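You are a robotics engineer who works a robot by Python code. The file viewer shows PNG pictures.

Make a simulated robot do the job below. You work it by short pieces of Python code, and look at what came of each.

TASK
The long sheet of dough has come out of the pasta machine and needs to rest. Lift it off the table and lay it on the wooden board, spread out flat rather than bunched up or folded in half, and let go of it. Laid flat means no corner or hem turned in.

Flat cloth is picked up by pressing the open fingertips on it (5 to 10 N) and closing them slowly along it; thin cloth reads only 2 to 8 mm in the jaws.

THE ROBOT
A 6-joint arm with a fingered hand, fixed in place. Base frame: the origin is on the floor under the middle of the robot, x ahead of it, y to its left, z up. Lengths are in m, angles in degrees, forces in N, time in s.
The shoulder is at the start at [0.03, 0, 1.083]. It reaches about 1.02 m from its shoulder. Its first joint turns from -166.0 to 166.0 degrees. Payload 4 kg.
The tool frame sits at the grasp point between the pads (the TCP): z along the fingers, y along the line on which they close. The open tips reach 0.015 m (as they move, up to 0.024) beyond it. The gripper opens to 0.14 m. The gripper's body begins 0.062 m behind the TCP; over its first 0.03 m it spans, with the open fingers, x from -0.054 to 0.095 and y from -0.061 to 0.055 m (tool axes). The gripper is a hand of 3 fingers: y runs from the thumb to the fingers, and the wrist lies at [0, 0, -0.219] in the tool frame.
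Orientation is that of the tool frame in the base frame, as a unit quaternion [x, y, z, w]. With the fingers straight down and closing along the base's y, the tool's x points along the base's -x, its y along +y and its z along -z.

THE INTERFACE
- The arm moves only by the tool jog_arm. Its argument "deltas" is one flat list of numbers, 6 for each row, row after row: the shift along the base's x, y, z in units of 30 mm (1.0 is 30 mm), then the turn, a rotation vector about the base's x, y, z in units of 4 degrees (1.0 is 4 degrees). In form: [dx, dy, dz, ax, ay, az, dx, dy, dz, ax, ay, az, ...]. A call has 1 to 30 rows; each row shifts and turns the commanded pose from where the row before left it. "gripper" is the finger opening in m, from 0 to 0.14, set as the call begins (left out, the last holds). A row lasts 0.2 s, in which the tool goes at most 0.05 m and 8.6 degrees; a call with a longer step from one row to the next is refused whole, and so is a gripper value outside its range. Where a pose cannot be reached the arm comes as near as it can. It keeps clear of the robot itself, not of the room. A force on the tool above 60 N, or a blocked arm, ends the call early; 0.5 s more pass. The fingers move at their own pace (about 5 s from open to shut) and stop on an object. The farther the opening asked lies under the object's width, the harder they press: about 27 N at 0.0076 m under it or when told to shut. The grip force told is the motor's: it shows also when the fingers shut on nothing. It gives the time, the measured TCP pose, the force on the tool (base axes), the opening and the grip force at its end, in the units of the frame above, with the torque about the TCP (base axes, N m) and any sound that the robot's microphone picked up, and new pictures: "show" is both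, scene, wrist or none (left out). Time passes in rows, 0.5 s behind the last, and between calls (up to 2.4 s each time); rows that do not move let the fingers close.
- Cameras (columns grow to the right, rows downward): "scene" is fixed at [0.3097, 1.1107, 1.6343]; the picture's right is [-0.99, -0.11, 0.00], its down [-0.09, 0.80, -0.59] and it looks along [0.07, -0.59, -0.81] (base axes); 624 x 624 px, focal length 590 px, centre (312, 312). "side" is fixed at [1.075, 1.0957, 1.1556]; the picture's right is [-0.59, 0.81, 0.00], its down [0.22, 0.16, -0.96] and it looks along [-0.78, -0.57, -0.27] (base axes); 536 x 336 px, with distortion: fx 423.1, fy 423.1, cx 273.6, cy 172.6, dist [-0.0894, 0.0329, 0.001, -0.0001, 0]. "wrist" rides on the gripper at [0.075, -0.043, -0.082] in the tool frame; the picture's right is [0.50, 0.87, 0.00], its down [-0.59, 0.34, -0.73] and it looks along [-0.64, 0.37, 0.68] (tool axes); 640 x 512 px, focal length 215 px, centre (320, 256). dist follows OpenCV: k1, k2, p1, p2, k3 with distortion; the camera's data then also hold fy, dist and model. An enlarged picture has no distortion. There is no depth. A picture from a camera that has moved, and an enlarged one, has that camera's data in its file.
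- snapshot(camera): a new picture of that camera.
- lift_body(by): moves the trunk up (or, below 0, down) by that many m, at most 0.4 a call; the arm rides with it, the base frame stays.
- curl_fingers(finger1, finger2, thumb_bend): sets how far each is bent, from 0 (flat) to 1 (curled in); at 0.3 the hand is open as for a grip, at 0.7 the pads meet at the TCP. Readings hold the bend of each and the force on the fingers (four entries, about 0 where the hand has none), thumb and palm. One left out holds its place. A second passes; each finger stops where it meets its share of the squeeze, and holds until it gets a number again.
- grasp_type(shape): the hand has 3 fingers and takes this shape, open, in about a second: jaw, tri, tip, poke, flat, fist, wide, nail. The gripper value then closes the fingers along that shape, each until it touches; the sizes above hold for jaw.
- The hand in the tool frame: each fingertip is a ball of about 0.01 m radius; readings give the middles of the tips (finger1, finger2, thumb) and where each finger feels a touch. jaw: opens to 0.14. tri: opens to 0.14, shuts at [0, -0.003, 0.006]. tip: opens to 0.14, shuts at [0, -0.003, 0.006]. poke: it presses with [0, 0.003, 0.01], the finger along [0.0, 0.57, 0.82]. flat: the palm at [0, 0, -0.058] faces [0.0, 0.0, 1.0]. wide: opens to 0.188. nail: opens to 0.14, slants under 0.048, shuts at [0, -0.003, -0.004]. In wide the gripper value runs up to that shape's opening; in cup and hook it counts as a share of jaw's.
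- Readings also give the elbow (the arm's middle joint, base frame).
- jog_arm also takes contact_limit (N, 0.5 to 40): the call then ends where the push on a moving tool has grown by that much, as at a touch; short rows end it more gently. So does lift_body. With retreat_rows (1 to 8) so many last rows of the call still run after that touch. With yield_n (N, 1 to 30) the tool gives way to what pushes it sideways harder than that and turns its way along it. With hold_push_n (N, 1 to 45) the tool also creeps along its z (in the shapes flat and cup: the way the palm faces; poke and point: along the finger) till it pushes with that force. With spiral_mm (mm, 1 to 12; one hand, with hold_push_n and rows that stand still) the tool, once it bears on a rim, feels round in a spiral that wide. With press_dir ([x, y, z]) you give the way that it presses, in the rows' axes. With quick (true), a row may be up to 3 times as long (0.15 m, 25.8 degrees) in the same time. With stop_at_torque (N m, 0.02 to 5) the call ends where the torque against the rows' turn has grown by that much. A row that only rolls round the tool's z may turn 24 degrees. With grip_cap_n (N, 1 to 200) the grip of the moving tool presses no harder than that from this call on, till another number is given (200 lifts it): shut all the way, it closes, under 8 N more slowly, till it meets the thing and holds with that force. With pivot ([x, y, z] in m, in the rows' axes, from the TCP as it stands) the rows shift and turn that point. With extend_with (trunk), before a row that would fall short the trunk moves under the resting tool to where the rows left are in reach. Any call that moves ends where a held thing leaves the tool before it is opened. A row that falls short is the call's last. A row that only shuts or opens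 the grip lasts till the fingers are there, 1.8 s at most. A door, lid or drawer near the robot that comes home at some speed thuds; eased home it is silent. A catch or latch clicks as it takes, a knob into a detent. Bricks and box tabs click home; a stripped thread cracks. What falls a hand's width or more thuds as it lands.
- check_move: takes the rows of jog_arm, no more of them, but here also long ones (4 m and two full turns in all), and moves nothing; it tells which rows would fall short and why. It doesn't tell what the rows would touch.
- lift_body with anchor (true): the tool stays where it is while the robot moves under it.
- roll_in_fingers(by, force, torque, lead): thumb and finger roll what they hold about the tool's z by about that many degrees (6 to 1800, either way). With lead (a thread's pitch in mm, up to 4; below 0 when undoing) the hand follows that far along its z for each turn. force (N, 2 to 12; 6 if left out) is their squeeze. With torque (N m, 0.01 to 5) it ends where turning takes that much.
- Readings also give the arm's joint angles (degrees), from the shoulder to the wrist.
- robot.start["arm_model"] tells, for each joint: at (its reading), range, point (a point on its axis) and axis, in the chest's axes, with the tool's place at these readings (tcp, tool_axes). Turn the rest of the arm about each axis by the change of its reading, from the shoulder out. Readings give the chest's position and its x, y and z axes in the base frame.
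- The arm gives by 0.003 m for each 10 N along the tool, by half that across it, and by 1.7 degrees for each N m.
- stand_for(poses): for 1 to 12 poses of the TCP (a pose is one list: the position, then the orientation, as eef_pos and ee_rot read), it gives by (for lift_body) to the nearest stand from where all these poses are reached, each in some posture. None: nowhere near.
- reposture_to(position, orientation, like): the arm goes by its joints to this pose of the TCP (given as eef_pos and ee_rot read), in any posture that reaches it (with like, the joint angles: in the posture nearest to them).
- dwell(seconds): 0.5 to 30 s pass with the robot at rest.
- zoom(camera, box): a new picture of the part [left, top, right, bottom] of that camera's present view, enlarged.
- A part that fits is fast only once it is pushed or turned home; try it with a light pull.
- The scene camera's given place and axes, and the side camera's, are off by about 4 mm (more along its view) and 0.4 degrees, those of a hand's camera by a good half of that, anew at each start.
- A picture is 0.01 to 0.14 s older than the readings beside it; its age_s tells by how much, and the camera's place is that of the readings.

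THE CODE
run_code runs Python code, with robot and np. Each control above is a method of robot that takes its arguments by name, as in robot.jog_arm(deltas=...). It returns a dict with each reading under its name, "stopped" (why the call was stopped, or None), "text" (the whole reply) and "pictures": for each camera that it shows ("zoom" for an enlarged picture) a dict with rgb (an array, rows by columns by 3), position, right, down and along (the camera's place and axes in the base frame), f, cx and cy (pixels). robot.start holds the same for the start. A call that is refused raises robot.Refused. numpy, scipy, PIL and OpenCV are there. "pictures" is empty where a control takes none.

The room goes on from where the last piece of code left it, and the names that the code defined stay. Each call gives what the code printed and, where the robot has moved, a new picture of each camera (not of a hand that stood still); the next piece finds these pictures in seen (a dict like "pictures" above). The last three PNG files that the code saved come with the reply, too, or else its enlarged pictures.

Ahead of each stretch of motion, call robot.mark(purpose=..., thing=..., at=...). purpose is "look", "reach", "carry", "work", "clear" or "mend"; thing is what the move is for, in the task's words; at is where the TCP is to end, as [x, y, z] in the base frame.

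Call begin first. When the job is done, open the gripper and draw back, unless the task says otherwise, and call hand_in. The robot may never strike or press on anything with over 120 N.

Request:
begin()

```text
The code runs in /workdir/runs/start0.
time_s: 0.0
eef_pos: [0.4292, 0.134, 1.0436]
ee_rot: [0.0, 1.0, 0.0, -0.001]
wrist_force: [0.3, 0.2, -0.3]
wrist_torque: [-0.03, 0.0, 0.01]
width: 0.14
gripper_force: 0.0
shape: jaw
bend: [0.3, 0.3, 0.3]
finger forces: [0.0, 0.1, 0.1, 0.0, 0.0, 0.0]
fingertips: [[0.0705, 0.04, 0.0059], [-0.0706, 0.0394, 0.0066], [-0.0003, -0.0802, 0.0065]]
joint angles: [-18.6, 6.0, 0.0, 122.9, 0.0, 90.0, -71.4]
elbow: [0.0657, 0.0107, 1.4441]
trunk travel left (down, up): [-0.082, 0.508]
chest position: [0.0002, -0.0004, 1.0821]
chest axes: [[1.0, -0.0002, -0.0002], [0.0002, 1.0, -0.0001], [0.0002, 0.0001, 1.0]]
at 0 s; pictures: scene, wrist, side
```

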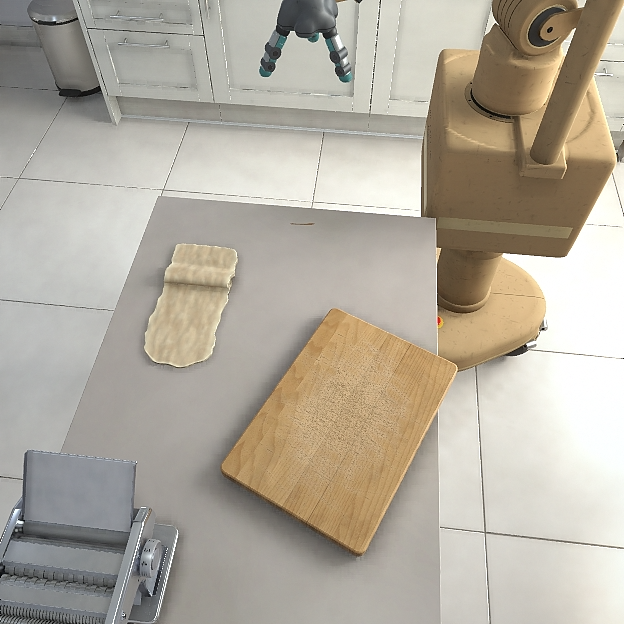

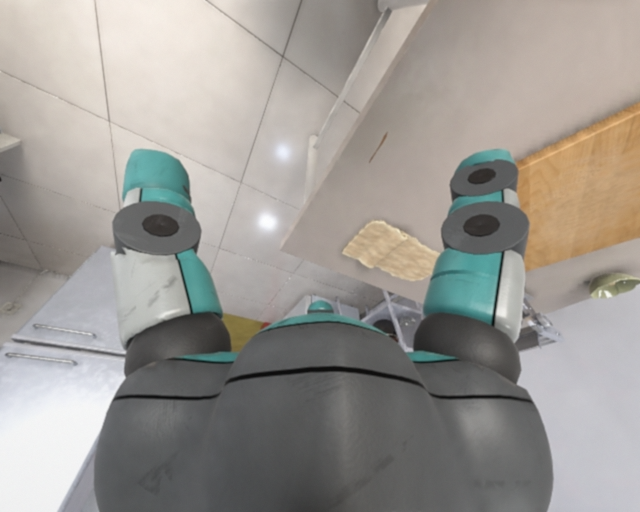

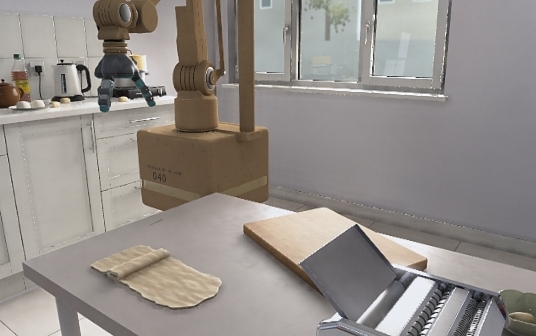

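```python
from PIL import Image
import json
print({k:v for k,v in robot.start.items() if k not in('pictures','text')})
z1=robot.zoom(camera='scene',box=[120,225,280,385])
z2=robot.zoom(camera='side',box=[80,215,240,325])
z3=robot.zoom(camera='scene',box=[200,290,480,570])
for n,z in zip('abc',(z1,z2,z3)):
    p=z['pictures']['zoom']; Image.fromarray(p['rgb']).save(n+'.png'); print({k:v for k,v in p.items() if k!='rgb'},p['rgb'].shape)
for c,p in robot.start['pictures'].items(): print(c,{k:v for k,v in p.items() if k!='rgb'})
```

```text
{'stopped': None, 'time_s': 0.0, 'eef_pos': [0.4292, 0.134, 1.0436], 'ee_rot': [0.0, 1.0, 0.0, -0.001], 'wrist_force': [0.3, 0.2, -0.3], 'wrist_torque': [-0.03, 0.0, 0.01], 'width': 0.14, 'gripper_force': 0.0, 'shape': 'jaw', 'bend': [0.3, 0.3, 0.3], 'finger forces': [0.0, 0.1, 0.1, 0.0, 0.0, 0.0], 'fingertips': [[0.0705, 0.04, 0.0059], [-0.0706, 0.0394, 0.0066], [-0.0003, -0.0802, 0.0065]], 'joint angles': [-18.6, 6.0, 0.0, 122.9, 0.0, 90.0, -71.4], 'elbow': [0.0657, 0.0107, 1.4441], 'trunk travel left (down, up)': [-0.082, 0.508], 'chest position': [0.0002, -0.0004, 1.0821], 'chest axes': [[1.0, -0.0002, -0.0002], [0.0002, 1.0, -0.0001], [0.0002, 0.0001, 1.0]], 'arm_model': {'at': [-18.58, 6.0, 0.0, 122.94, 0.0, 90.0, -71.41], 'range': [[-164.0, 164.0], [-52.0, 84.0], [0.0, 0.0], [28.0, 167.0], [-164.0, 164.0], [-115.0, 115.0], [-172.0, 172.0]], 'point': [[0.0299, -0.0001, -0.1654], [0.0298, -0.0001, 0.0003], [0.0406, 0.0035, 0.1089], [0.0659, 0.012, 0.3623], [0.3332, 0.1018, 0.1796], [0.4279, 0.1337, 0.1796], [0.428, 0.1337, 0.1146]], 'axis': [[0.0002, 0.0001, -1.0], [0.0, 0.0, 0.0], [0.0, 0.0, 0.0], [0.0, 0.0, 0.0], [0.9479, 0.3186, 0.0002], [-0.3186, 0.9479, 0.0], [0.0002, 0.0001, -1.0]], 'slides': [False, False, False, False, False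, False, False], 'tcp': [0.428, 0.1337, -0.0394], 'tool_axes': [[-1.0, 0.0002, -0.0002], [0.0002, 1.0, 0.0001], [0.0002, 0.0001, -1.0]]}}
{'position': array([0.3097, 1.1107, 1.6343]), 'right': array([-0.9936, -0.1125,  0.    ]), 'down': array([-0.0908,  0.802 , -0.5904]), 'along': array([ 0.0664, -0.5867, -0.8071]), 'f': 2300.1, 'cx': 748.8, 'cy': 339.3, 'age_s': 0.038} (624, 624, 3)
{'position': array([1.075 , 1.0957, 1.1556]), 'right': array([-0.5883,  0.8086,  0.    ]), 'down': array([ 0.2166,  0.1576, -0.9634]), 'along': array([-0.7791, -0.5668, -0.2679]), 'f': 1231.4, 'cx': 606.3, 'cy': -123.7, 'age_s': 0.043} (332, 536, 3)
{'position': array([0.3097, 1.1107, 1.6343]), 'right': array([-0.9936, -0.1125,  0.    ]), 'down': array([-0.0908,  0.802 , -0.5904]), 'along': array([ 0.0664, -0.5867, -0.8071]), 'f': 1314.3, 'cx': 249.6, 'cy': 49.0, 'age_s': 0.038} (624, 624, 3)
scene {'position': array([0.3097, 1.1107, 1.6343]), 'right': array([-0.9936, -0.1125,  0.    ]), 'down': array([-0.0908,  0.802 , -0.5904]), 'along': array([ 0.0664, -0.5867, -0.8071]), 'f': 589.8, 'cx': 312.0, 'cy': 312.0, 'age_s': 0.038}
wrist {'position': array([0.3535, 0.09  , 1.1263]), 'right': array([-4.990e-01,  8.666e-01,  3.000e-04]), 'down': array([0.588 , 0.3382, 0.7347]), 'along': array([ 0.6366,  0.3668, -0.6784]), 'f': 215.1, 'cx': 320.0, 'cy': 256.0, 'age_s': 0.03}
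side {'position': array([1.075 , 1.0957, 1.1556]), 'right': array([-0.5883,  0.8086,  0.    ]), 'down': array([ 0.2166,  0.1576, -0.9634]), 'along': array([-0.7791, -0.5668, -0.2679]), 'f': 423.1, 'cx': 273.6, 'cy': 172.6, 'fy': 423.1, 'dist': array([-0.0894,  0.0329,  0.001 , -0.0001,  0.    ]), 'model': 'radial', 'age_s': 0.043}
at 0 s; pictures: a.png, b.png, c.png
```

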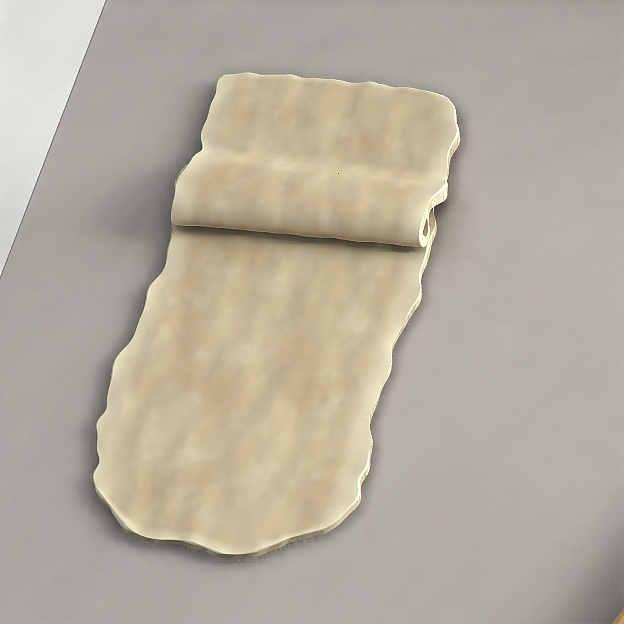

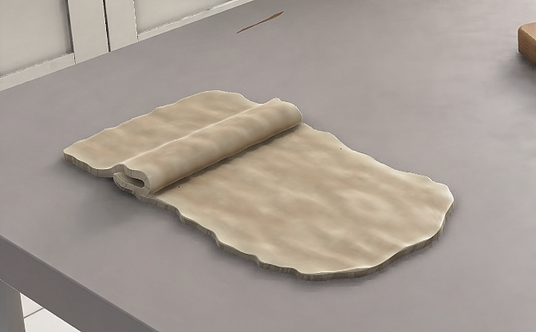

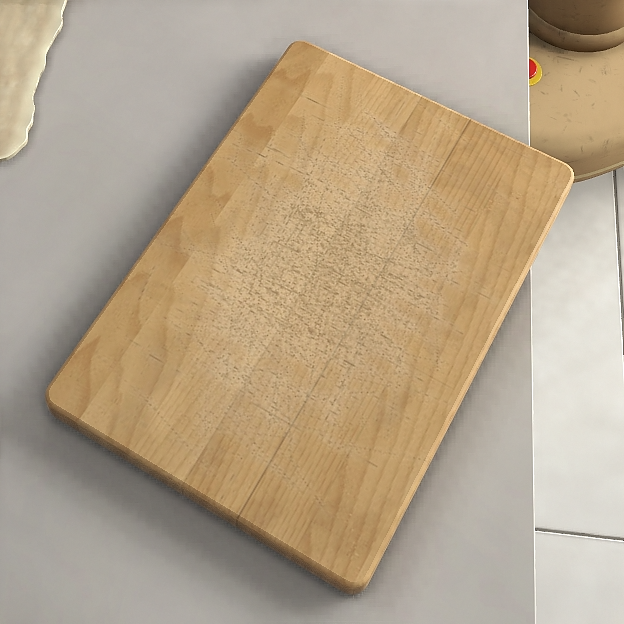

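```python
def Z(cam,box,name):
    z=robot.zoom(camera=cam,box=box); p=z['pictures']['zoom']; Image.fromarray(p['rgb']).save(name+'.png'); return p
pa=z1['pictures']['zoom'];pb=z2['pictures']['zoom'];pc=z3['pictures']['zoom']
pd=Z('side',[85,240,175,296],'d')
pe=Z('side',[230,190,440,321],'e')
pf=Z('wrist',[330,200,450,296],'f')
def ray(p,u,v):
    d=p['along']+p['right']*(u-p['cx'])/p['f']+p['down']*(v-p['cy'])/p['f']; return np.array(p['position']),d/np.linalg.norm(d)
def tri(*obs):
    A=np.zeros((3,3));b=np.zeros(3);R=[]
    for o in obs:
        c,d=ray(*o);M=np.eye(3)-np.outer(d,d);A+=M;b+=M@c;R.append((c,M))
    x=np.linalg.solve(A,b);return x.round(4),[round(float(np.linalg.norm(M@(x-c))),4) for c,M in R]
def onz(p,u,v,z):
    c,d=ray(p,u,v);return (c+d*(z-c[2])/d[2]).round(4)
def proj(p,x):
    d=np.array(x)-p['position'];return np.array([p['cx']+p['f']*(d@p['right'])/(d@p['along']),p['cy']+p['f']*(d@p['down'])/(d@p['along'])])
print(tri((pa,219,77),(pb,64,151)))
print(tri((pa,173,222),(pb,148,184)))
print(tri((pa,423,238),(pb,300,114)))
```

```text
(array([0.6734, 0.3332, 0.7458]), [0.0049, 0.0049])
(array([0.6716, 0.432 , 0.7508]), [0.0026, 0.0026])
(array([0.5461, 0.4305, 0.7509]), [0.0045, 0.0045])
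at 0 s; pictures: d.png, e.png, f.png
```

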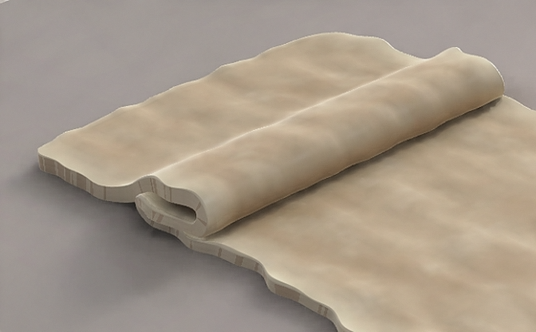

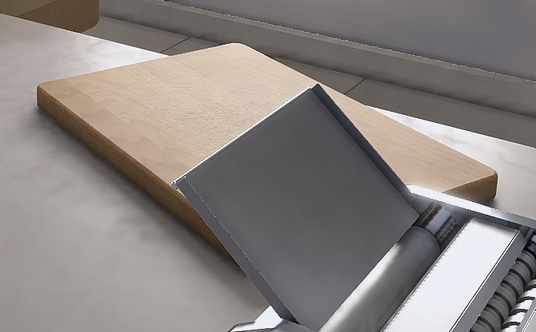

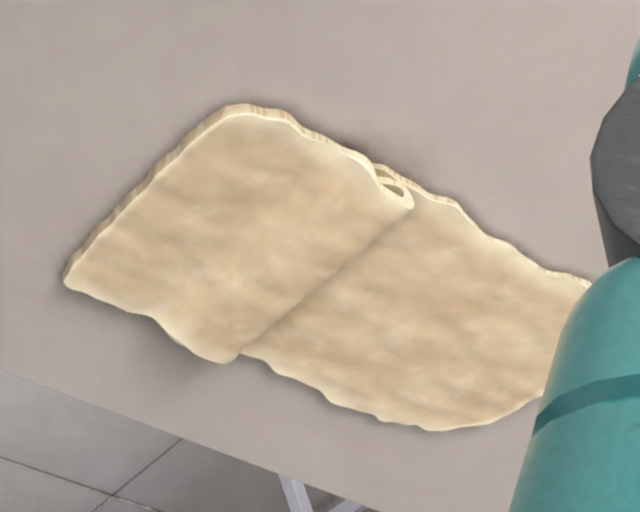

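```python
import cv2
S=robot.start['pictures']
def und(u,v):
    p=S['side'];K=np.array([[p['f'],0,p['cx']],[0,p['fy'],p['cy']],[0,0,1]])
    return cv2.undistortPoints(np.array([[[u,v]]],float),K,p['dist'],P=K)[0,0]
print('corner dough',tri((pa,219,77),(pd,38,150),(pf,65,283)), tri((pa,219,77),(pf,65,283)),tri((pd,38,150),(pf,65,283)))
print('table corner',tri((S['scene'],158,196),(S['side'],*und(22,262)),(S['wrist'],281,249)))
print('table corner2',tri((S['scene'],436,218),(S['side'],*und(217,192))))
print('mark',tri((S['scene'],314,224),(pb,282,12),(S['wrist'],387,132)),tri((S['scene'],290,224),(pb,237,32),(S['wrist'],369,162)))
print('board',tri((pc,295,42),(pe,38,85)),tri((pc,572,170),(pe,238,43)),tri((pc,358,585),(pe,497,173)))
for z in (0.74,0.745):
  print(z)
  for uv in [(219,77),(300,78),(445,96),(458,135),(446,190),(200,150),(173,222),(423,244),(145,300),(95,480),(130,530),(230,553),(330,527),(360,490),(372,430),(420,290)]:
    print(uv,onz(pa,*uv,z))
for uv in [(293,39),(577,167),(360,590),(44,400)]: print(onz(pc,*uv,0.76))
pg=Z('scene',[195,240,255,300],'g')
ph=Z('wrist',[385,218,420,246],'h')
pi=Z('side',[100,260,135,282],'i')
```

```text
corner dough (array([0.6727, 0.3364, 0.7479]), [0.0057, 0.0041, 0.0026]) (array([0.6707, 0.3355, 0.7526]), [0.0031, 0.0031]) (array([0.6735, 0.34  , 0.745 ]), [0.0003, 0.0003])
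table corner (array([0.7492, 0.1961, 0.7408]), [0.0074, 0.0032, 0.0063])
table corner2 (array([0.1474, 0.1919, 0.739 ]), [0.0061, 0.0061])
mark (array([0.4038, 0.2417, 0.7422]), [0.0056, 0.0051, 0.0023]) (array([0.4557, 0.2469, 0.7419]), [0.0056, 0.0052, 0.003])
board (array([0.3436, 0.469 , 0.7602]), [0.0043, 0.0043]) (array([0.1202, 0.5672, 0.759 ]), [0.005, 0.005]) (array([0.2653, 0.8903, 0.7587]), [0.0041, 0.0041])
0.74
(219, 77) [0.6792 0.3222 0.74  ]
(300, 78) [0.6367 0.3181 0.74  ]
(445, 96) [0.5586 0.3221 0.74  ]
(458, 135) [0.5468 0.3479 0.74  ]
(446, 190) [0.546  0.3849 0.74  ]
(200, 150) [0.6763 0.3728 0.74  ]
(173, 222) [0.6777 0.4208 0.74  ]
(423, 244) [0.5507 0.4205 0.74  ]
(145, 300) [0.6786 0.4701 0.74  ]
(95, 480) [0.6738 0.5744 0.74  ]
(130, 530) [0.6505 0.5989 0.74  ]
(230, 553) [0.6024 0.6056 0.74  ]
(330, 527) [0.5605 0.5871 0.74  ]
(360, 490) [0.5512 0.566  0.74  ]
(372, 430) [0.5527 0.5327 0.74  ]
(420, 290) [0.5465 0.449  0.74  ]
0.745
(219, 77) [0.6771 0.3266 0.745 ]
(300, 78) [0.6349 0.3225 0.745 ]
(445, 96) [0.5572 0.3265 0.745 ]
(458, 135) [0.5455 0.3521 0.745 ]
(446, 190) [0.5446 0.3889 0.745 ]
(200, 150) [0.6743 0.3769 0.745 ]
(173, 222) [0.6757 0.4246 0.745 ]
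(423, 244) [0.5493 0.4244 0.745 ]
(145, 300) [0.6766 0.4737 0.745 ]
(95, 480) [0.6717 0.5774 0.745 ]
(130, 530) [0.6486 0.6017 0.745 ]
(230, 553) [0.6007 0.6084 0.745 ]
(330, 527) [0.5591 0.59   0.745 ]
(360, 490) [0.5499 0.5691 0.745 ]
(372, 430) [0.5513 0.536  0.745 ]
(420, 290) [0.5452 0.4527 0.745 ]
[0.347  0.4609 0.76  ]
[0.1173 0.559  0.76  ]
[0.2644 0.8892 0.76  ]
[0.4888 0.7891 0.76  ]
at 0 s; pictures: g.png, h.png, i.png
```

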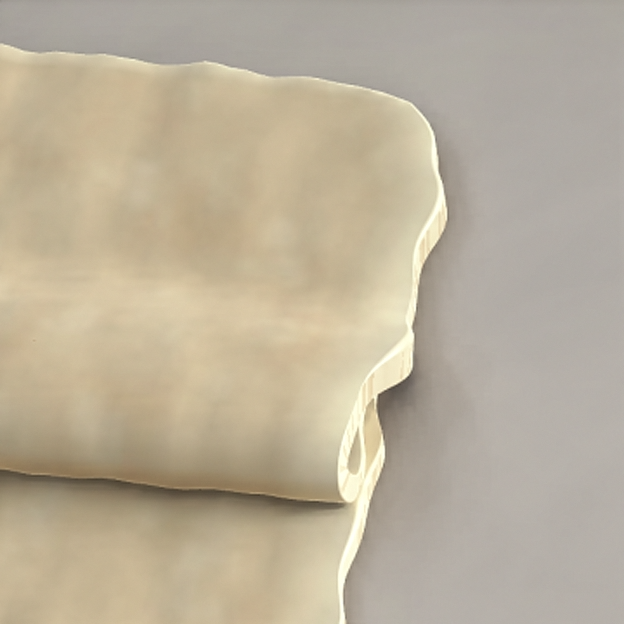

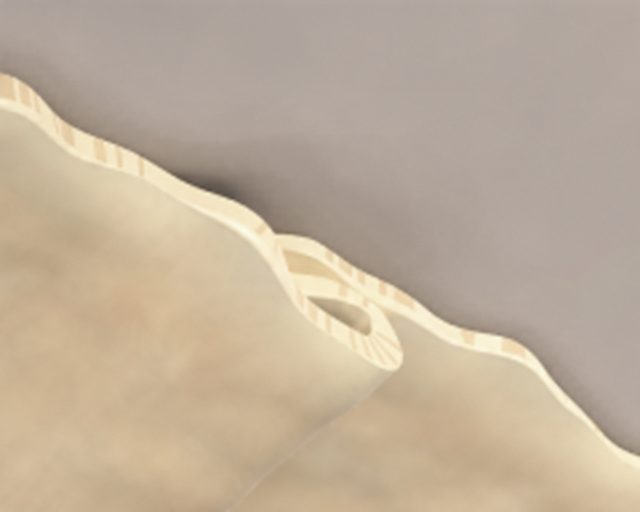

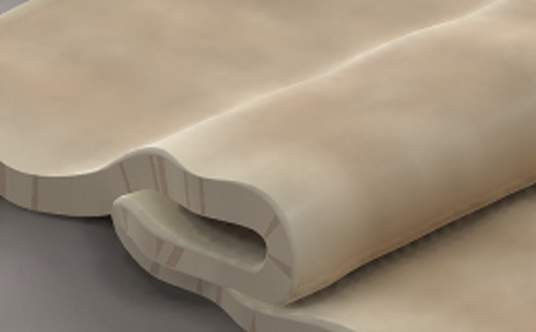

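```python
def rect(p,z,x0,x1,y0,y1,s=3000):
    xs=np.arange(x1,x0,-1/s);ys=np.arange(y0,y1,1/s);X,Y=np.meshgrid(xs,ys)
    d=np.stack([X,Y,np.full_like(X,z)],-1)-p['position']
    U=p['cx']+p['f']*(d@p['right'])/(d@p['along']);V=p['cy']+p['f']*(d@p['down'])/(d@p['along'])
    im=cv2.remap(p['rgb'],U.astype('f4'),V.astype('f4'),cv2.INTER_CUBIC)
    for x in np.arange(np.ceil(x0*50)/50,x1,0.02):
        u=int((x1-x)*s);cv2.line(im,(u,0),(u,8),(255,0,0),1);cv2.putText(im,'%.2f'%x,(u-14,20),0,0.35,(255,0,0))
    for y in np.arange(np.ceil(y0*50)/50,y1,0.02):
        v=int((y-y0)*s);cv2.line(im,(0,v),(8,v),(255,0,0),1);cv2.putText(im,'%.2f'%y,(10,v+4),0,0.35,(255,0,0))
    return im
ims=[rect(p,0.745,0.52,0.70,0.31,0.63,2500) for p in (pa,pb,pf)]
Image.fromarray(np.hstack(ims)).save('r.png')
pj=Z('scene',[218,262,246,296],'j')
from scipy.spatial.transform import Rotation as Rot
R0=Rot.from_quat([0,1,0,0])
def ori(yaw,tilt):  # yaw about z; tilt>0: fingers lean toward the tool's +y
    return Rot.from_euler('z',yaw,degrees=True)*Rot.from_euler('x',tilt,degrees=True)*R0
for P,o in [([0.61,0.565,0.76],ori(0,0)),([0.61,0.54,0.76],ori(0,0)),([0.61,0.37,0.755],ori(0,0)),([0.37,0.83,1.12],ori(-23.5,30)),([0.37,0.83,1.12],ori(-23.5,40)),([0.37,0.83,1.12],ori(-23.5,50)),([0.24,0.53,0.775],ori(-23.5,0))]:
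    print(P,robot.stand_for(poses=[list(P)+list(o.as_quat())])['text'])
print('tray',tri((S['scene'],136,462),(pe,318,85)),tri((S['scene'],26,450),(pe,174,183)))
```

```text
[0.61, 0.565, 0.76] by: None
[0.61, 0.54, 0.76] by: None
[0.61, 0.37, 0.755] by: 0.0
[0.37, 0.83, 1.12] by: None
[0.37, 0.83, 1.12] by: 0.2
[0.37, 0.83, 1.12] by: 0.1
[0.24, 0.53, 0.775] by: 0.0
tray (array([0.5584, 0.859 , 0.9278]), [0.0058, 0.0058]) (array([0.7027, 0.8565, 0.9257]), [0.0039, 0.0039])
at 0 s; pictures: scene, wrist, side, r.png, j.png
```

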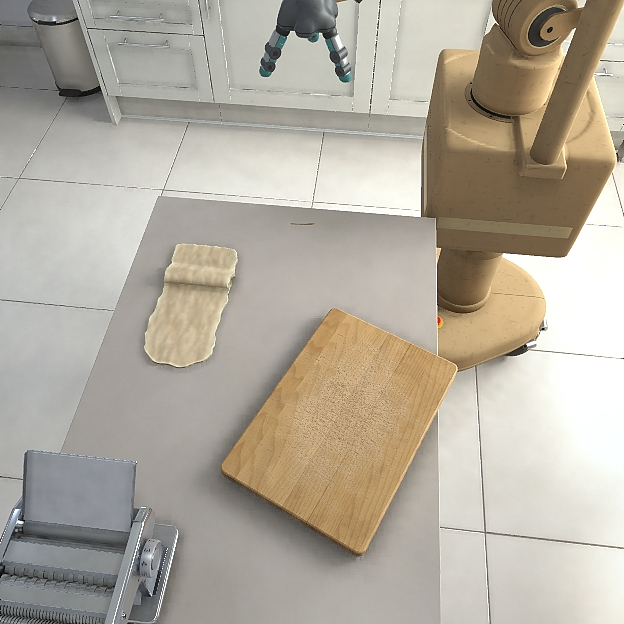

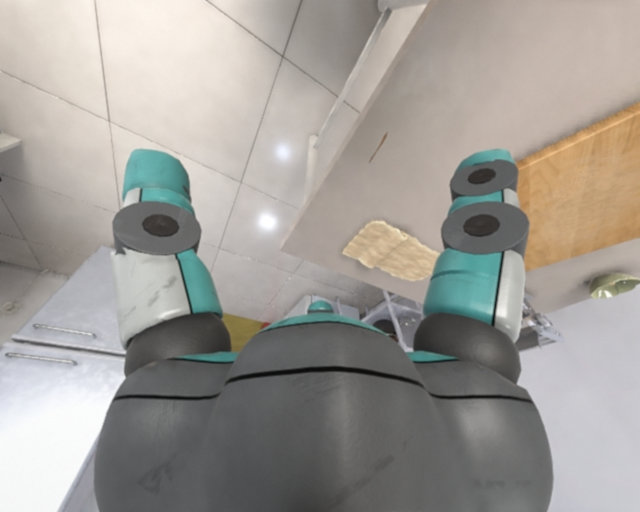

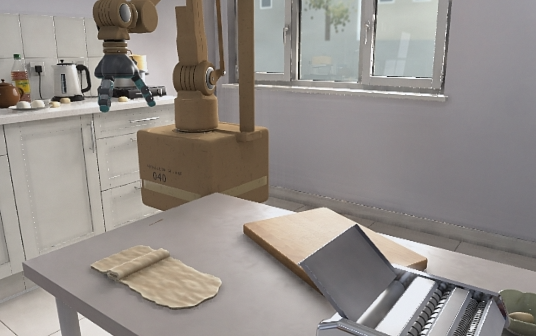

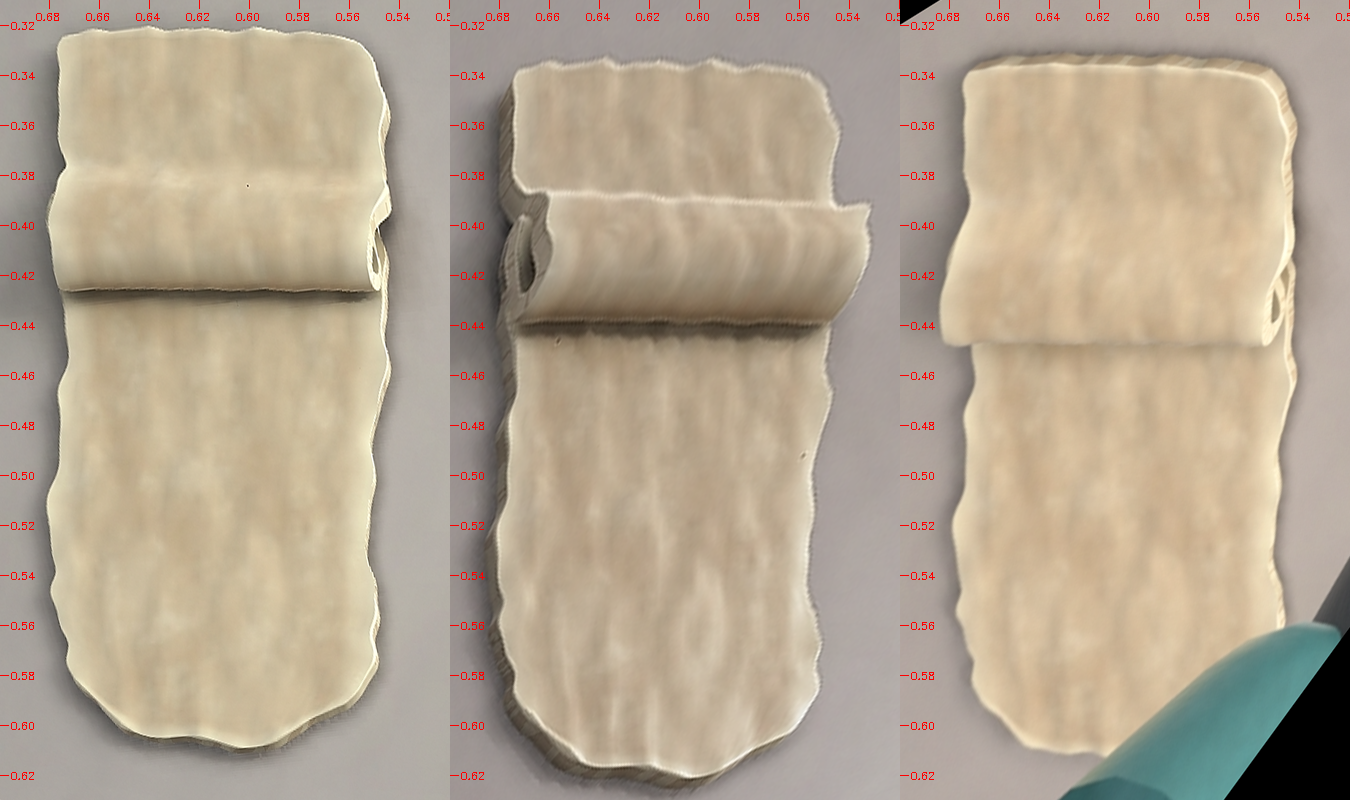

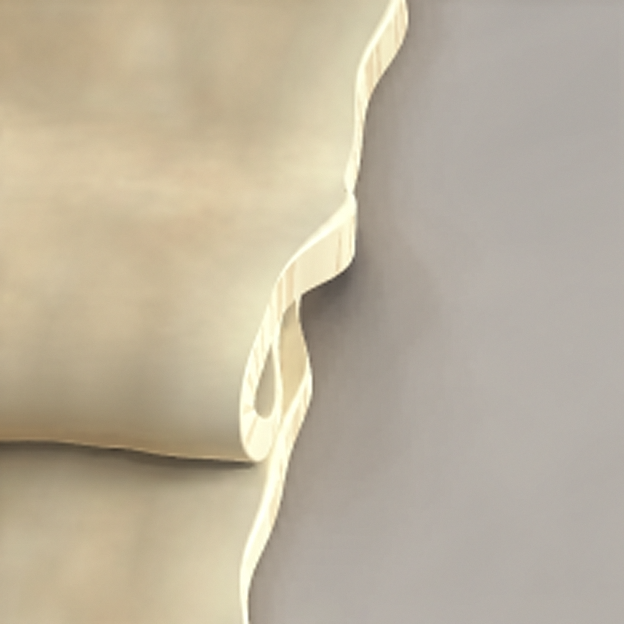

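```python
st=robot.start
def show(r,keys=('stopped','time_s','eef_pos','ee_rot','wrist_force','wrist_torque','width','gripper_force','bend','finger forces','fingertips','joint angles')):
    for k in keys: print(k,r.get(k))
def rows(poses,p0=None,o0=None):
    p=np.array(st['eef_pos'] if p0 is None else p0,float);o=Rot.from_quat(st['ee_rot']) if o0 is None else o0;out=[]
    for P,O in poses:
        out+=list((np.array(P)-p)/0.03)+list((O*o.inv()).as_rotvec(degrees=True)/4);p=np.array(P);o=O
    return [float(x) for x in out]
def jog(d,**k):
    global st
    st=robot.jog_arm(deltas=d,**k);return st
def ease(n):
    t=np.arange(1,n+1)/n;return 3*t**2-2*t**3
def bez(C,t):
    C=[np.array(c,float) for c in C]
    while len(C)>1: C=[a*(1-t)+b*t for a,b in zip(C,C[1:])]
    return C[0]
goal=[0.610,0.379,0.795]
d=rows([(bez([st['eef_pos'],[0.610,0.379,0.93],goal],t),ori(0,0)) for t in ease(18)])
print(robot.check_move(deltas=d)['text'])
robot.mark(purpose='reach',thing='sheet of dough',at=[0.610,0.379,0.765])
jog(d,gripper=0.056);show(st)
p1=Z('wrist',[200,100,440,292],'a');p2=Z('side',[80,215,200,290],'b');p3=Z('scene',[145,195,255,305],'c')
```

```text
every row is in reach
fingertips at the last pose, as now bent (base frame): [[0.539, 0.419, 0.788], [0.679, 0.419, 0.789], [0.609, 0.299, 0.789]]
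stopped None
time_s 4.2
eef_pos [0.609, 0.3789, 0.7943]
ee_rot [0.0, 1.0, 0.0, -0.001]
wrist_force [0.3, -0.1, 0.1]
wrist_torque [0.0, 0.0, -0.02]
width 0.0574
gripper_force 0.1
bend [0.54, 0.54, 0.53]
finger forces [0.0, 0.1, 0.0, 0.0, 0.1, 0.1]
fingertips [[0.0336, 0.0194, 0.0052], [-0.0333, 0.0201, 0.0044], [0.0003, -0.0388, 0.0052]]
joint angles [-33.2, 66.4, 0.0, 129.7, 0.0, 90.0, -56.8]
at 4 s; pictures: scene, wrist, side, a.png, b.png, c.png
```

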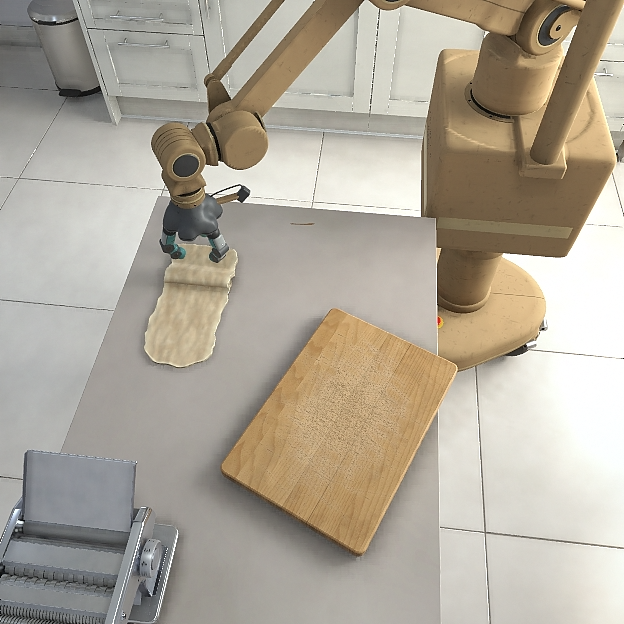

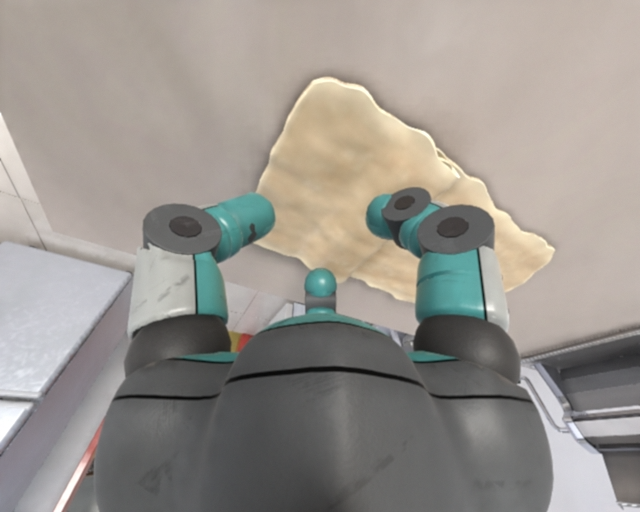

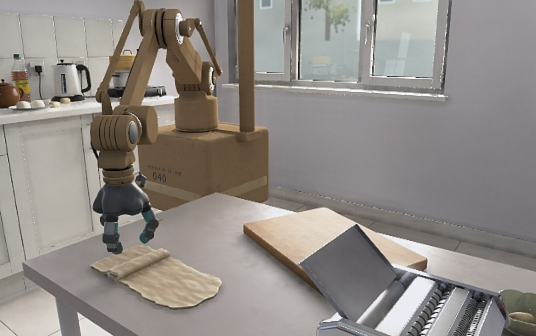

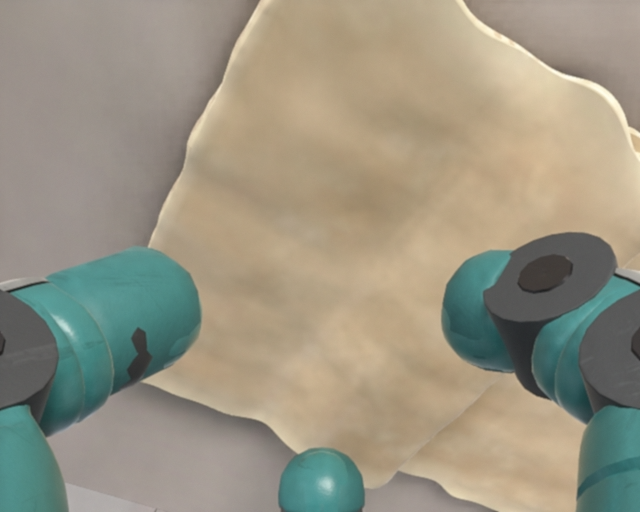

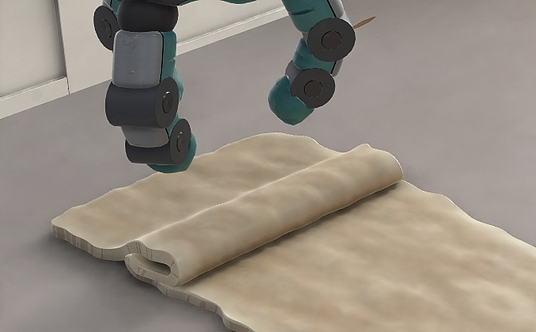

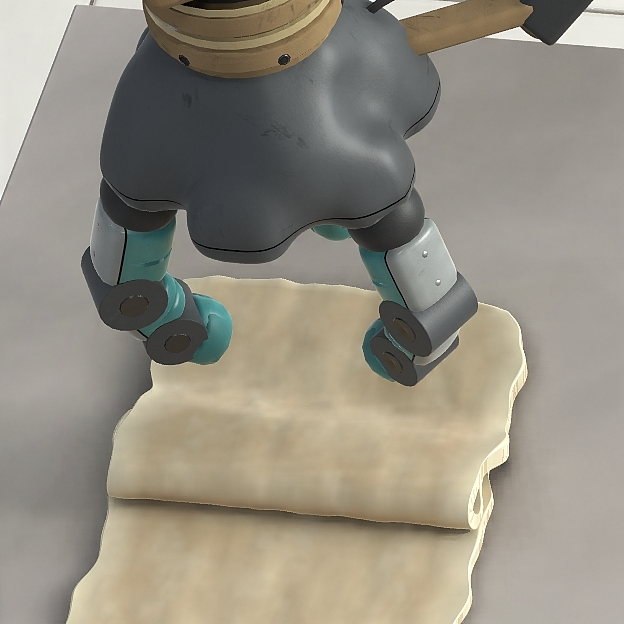

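```python
pw=Z('wrist',[220,60,520,300],'a')
def tips(s=None):
    s=s or st;return np.array(s['eef_pos'])+Rot.from_quat(s['ee_rot']).apply(np.array(s['fingertips']))
T=tips();print(T.round(4))
for p in (p1,p2,p3): print([proj(p,t).round(0) for t in T])
ims=[]
for z in (0.742,0.746,0.750):
    r_=[]
    for p in (pf,pw):
        im=rect(p,z,0.52,0.70,0.31,0.47,2500)
        for t in T: cv2.circle(im,(int((0.70-t[0])*2500),int((t[1]-0.31)*2500)),25,(0,0,255),1)
        r_.append(im)
    ims.append(np.vstack(r_))
Image.fromarray(np.hstack(ims)).save('r.png')
```

```text
[[0.5754 0.3983 0.7892]
 [0.6423 0.399  0.7898]
 [0.6087 0.3401 0.7891]]
[array([500., 312.]), array([326., 493.]), array([148., 311.])]
[array([296.,  95.]), array([176., 143.]), array([165.,  89.])]
[array([397., 375.]), array([200., 358.]), array([337., 240.])]
at 4 s; pictures: a.png, r.png
```

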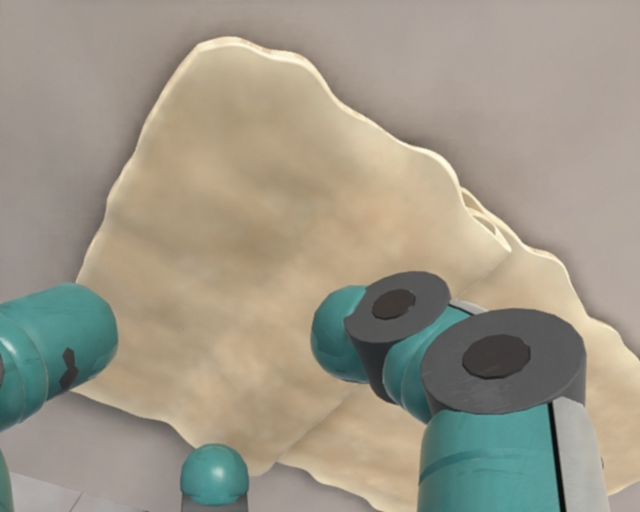

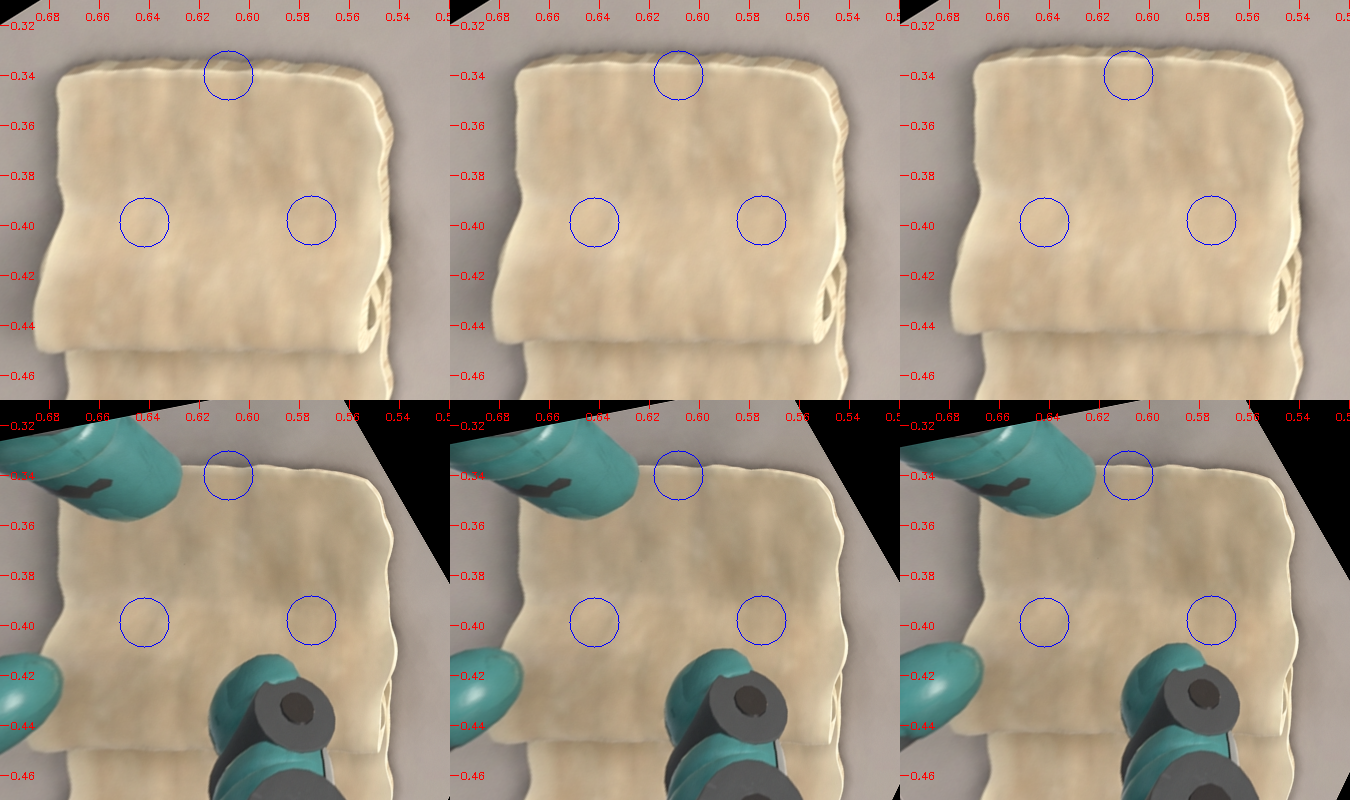

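```python
robot.mark(purpose='reach',thing='sheet of dough',at=[0.6095,0.380,0.758])
zs=[0.790,0.785,0.780,0.775,0.771,0.768,0.7655,0.7635,0.762,0.7605,0.759,0.758,0.757,0.756,0.755,0.754,0.753]
jog(rows([([0.6095,0.380,z],ori(0,0)) for z in zs]),contact_limit=5);show(st);print(st['text'])
p1=Z('wrist',[180,100,480,340],'a');p2=Z('side',[80,215,200,290],'b');p3=Z('scene',[145,205,255,315],'c')
```

```text
stopped stopped in row 12: the force on the tool changed by as much as was asked; the commanded pose now lies on the row's line, as far along as the tool got
time_s 7.0
eef_pos [0.6094, 0.3803, 0.7643]
ee_rot [0.0, 1.0, 0.001, 0.0]
wrist_force [-0.4, -0.4, 3.8]
wrist_torque [0.06, -0.02, 0.05]
width 0.0569
gripper_force 0.1
bend [0.54, 0.54, 0.53]
finger forces [0.1, 0.1, 0.0, 0.0, 0.0, 0.1]
fingertips [[0.0336, 0.0194, 0.0052], [-0.0334, 0.0186, 0.0064], [0.0003, -0.0388, 0.0052]]
joint angles [-33.3, 70.1, 0.0, 131.9, 0.1, 89.9, -56.8]
time_s: 7.0
eef_pos: [0.6094, 0.3803, 0.7643]
ee_rot: [0.0, 1.0, 0.001, 0.0]
wrist_force: [-0.4, -0.4, 3.8]
wrist_torque: [0.06, -0.02, 0.05]
width: 0.0569
gripper_force: 0.1
shape: jaw
bend: [0.54, 0.54, 0.53]
finger forces: [0.1, 0.1, 0.0, 0.0, 0.0, 0.1]
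fingertips: [[0.0336, 0.0194, 0.0052], [-0.0334, 0.0186, 0.0064], [0.0003, -0.0388, 0.0052]]
joint angles: [-33.3, 70.1, 0.0, 131.9, 0.1, 89.9, -56.8]
elbow: [0.3149, 0.1857, 1.2058]
joints allow a turn about the tool's z of: [230.0, -110.0]
trunk travel left (down, up): [-0.082, 0.508]
chest position: [0.0001, -0.0004, 1.0821]
chest axes: [[1.0, -0.0001, -0.0001], [0.0001, 1.0, -0.0001], [0.0001, 0.0001, 1.0]]
stopped in row 12: the force on the tool changed by as much as was asked; the commanded pose now lies on the row's line, as far along as the tool got
at 7 s; pictures: scene, wrist, side, a.png, b.png, c.png
```

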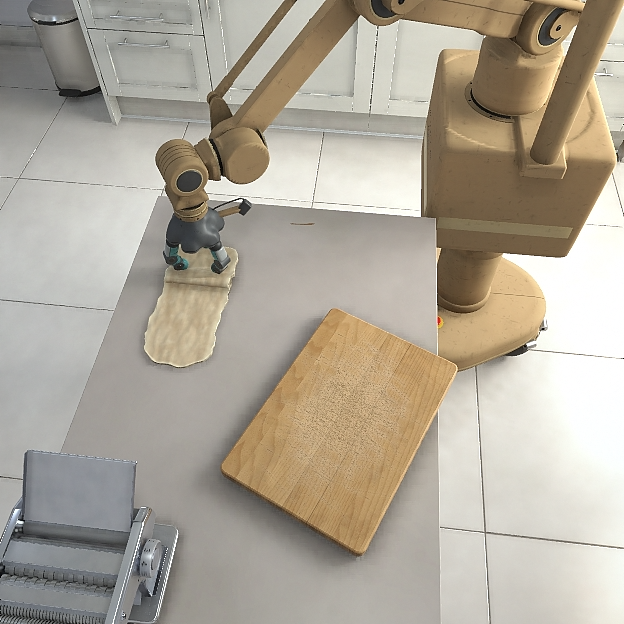

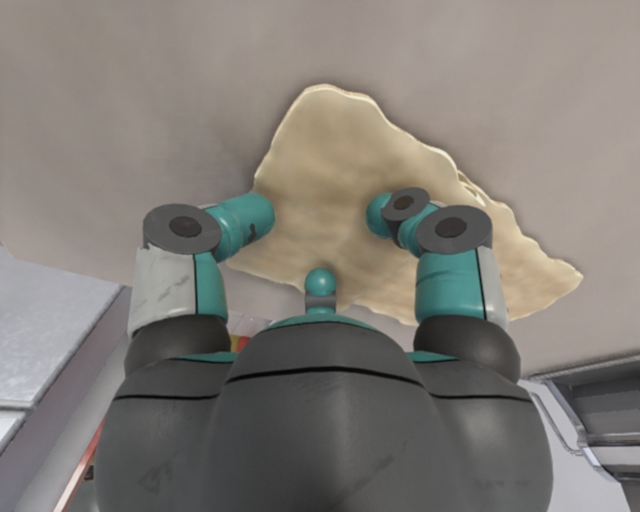

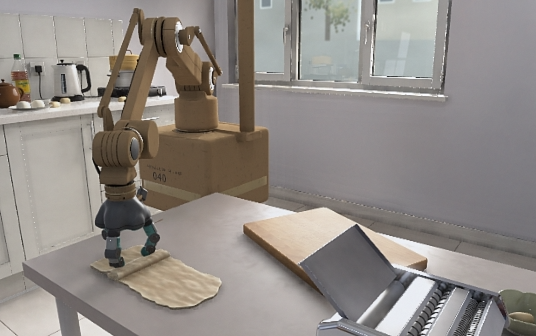

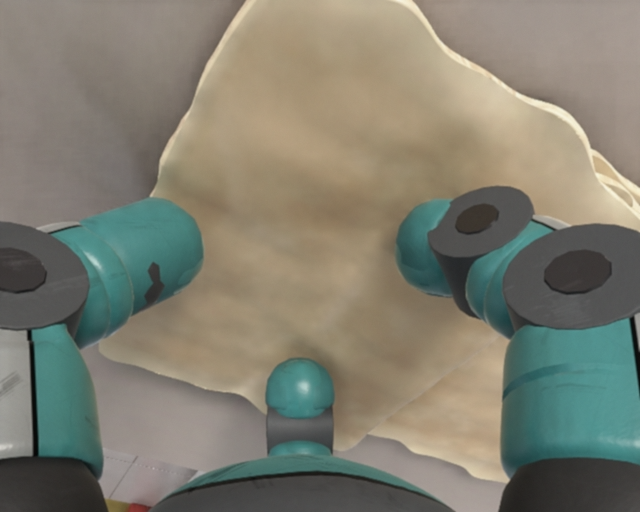

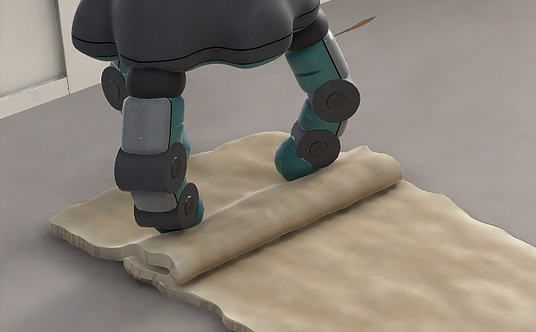

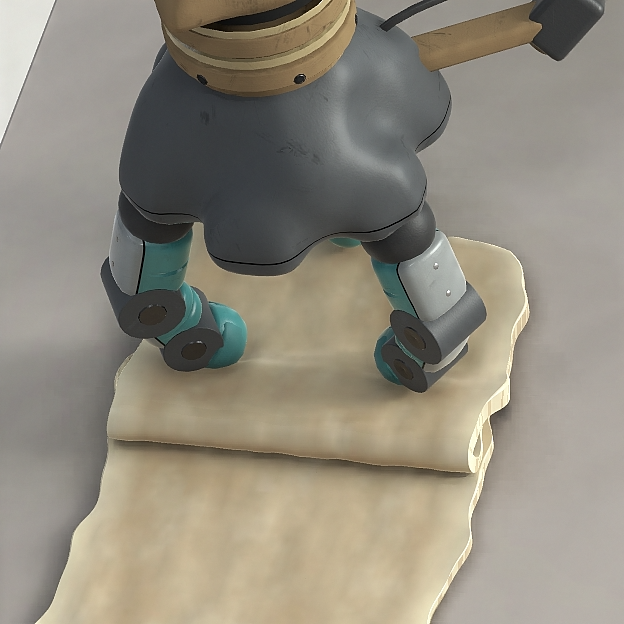

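```python
robot.mark(purpose='reach',thing='sheet of dough',at=[0.6095,0.380,0.761])
d=[0,0,0,1.0/4,0,0]*3+[0]*6*2
jog(d,pivot=[0,0.02,-0.012],hold_push_n=8);show(st);print(tips().round(4))
p1=Z('wrist',[180,100,480,340],'a');p2=Z('side',[80,215,200,290],'b')
```

```text
stopped None
time_s 8.3
eef_pos [0.6091, 0.3781, 0.7617]
ee_rot [-0.001, 1.0, 0.023, 0.003]
wrist_force [0.0, 0.1, 9.2]
wrist_torque [-0.13, -0.05, 0.02]
width 0.0551
gripper_force 0.0
bend [0.54, 0.54, 0.54]
finger forces [0.0, 0.0, 0.0, 0.0, 0.1, 0.0]
fingertips [[0.0332, 0.0189, 0.006], [-0.0334, 0.0186, 0.0064], [0.0005, -0.0375, 0.0067]]
joint angles [-32.5, 69.4, 0.0, 133.2, 2.1, 88.4, -57.6]
[[0.5759 0.3972 0.7564]
 [0.6425 0.397  0.7564]
 [0.6087 0.3409 0.7533]]
at 8 s; pictures: scene, wrist, side, a.png, b.png
```

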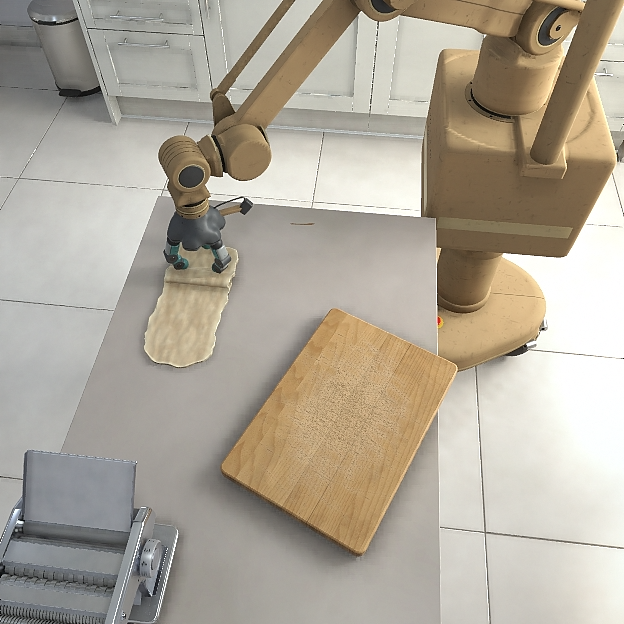

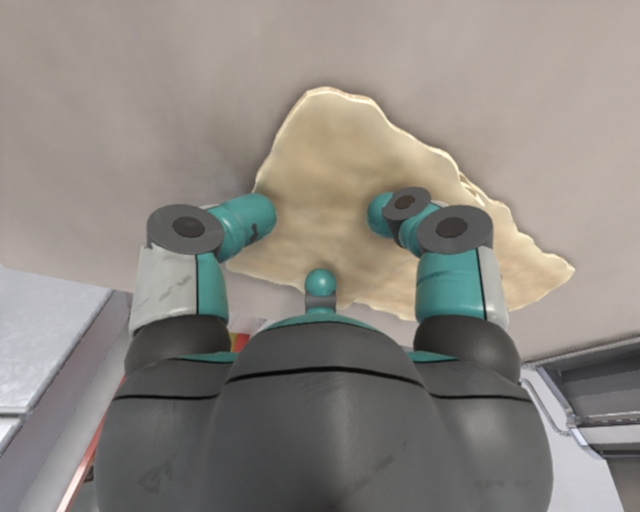

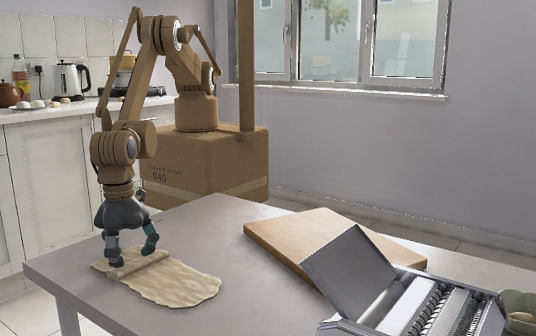

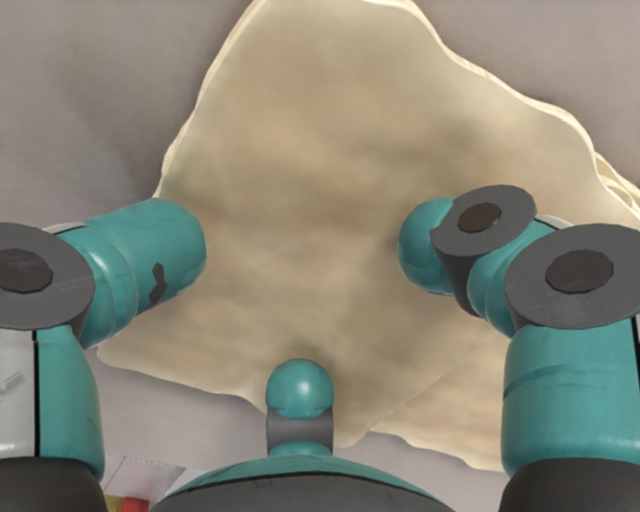

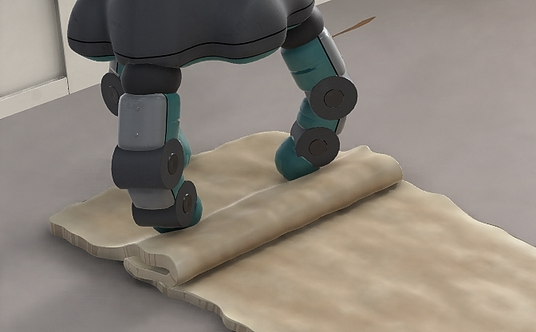

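```python
robot.mark(purpose='reach',thing='sheet of dough',at=[0.609,0.378,0.760])
jog([0]*6*5,gripper=0.028,hold_push_n=8);show(st);print(tips().round(4))
p1=Z('wrist',[180,100,480,340],'a');p2=Z('side',[80,215,200,290],'b');p3=Z('scene',[145,205,255,315],'c')
```

```text
stopped None
time_s 11.3
eef_pos [0.6087, 0.38, 0.7576]
ee_rot [-0.001, 1.0, 0.026, 0.001]
wrist_force [-0.4, -0.3, 9.7]
wrist_torque [-0.12, 0.0, 0.0]
width 0.0263
gripper_force 0.7
bend [0.72, 0.72, 0.63]
finger forces [0.0, 0.1, 0.0, 0.1, 0.0, 0.1]
fingertips [[0.0152, 0.0094, 0.0027], [-0.0146, 0.0089, 0.0028], [0.0, -0.0173, 0.0018]]
joint angles [-32.5, 70.0, 0.0, 133.5, 2.4, 88.2, -57.6]
[[0.5935 0.3895 0.7554]
 [0.6233 0.3891 0.7553]
 [0.6087 0.3628 0.7549]]
at 11 s; pictures: scene, wrist, side, a.png, b.png, c.png
```

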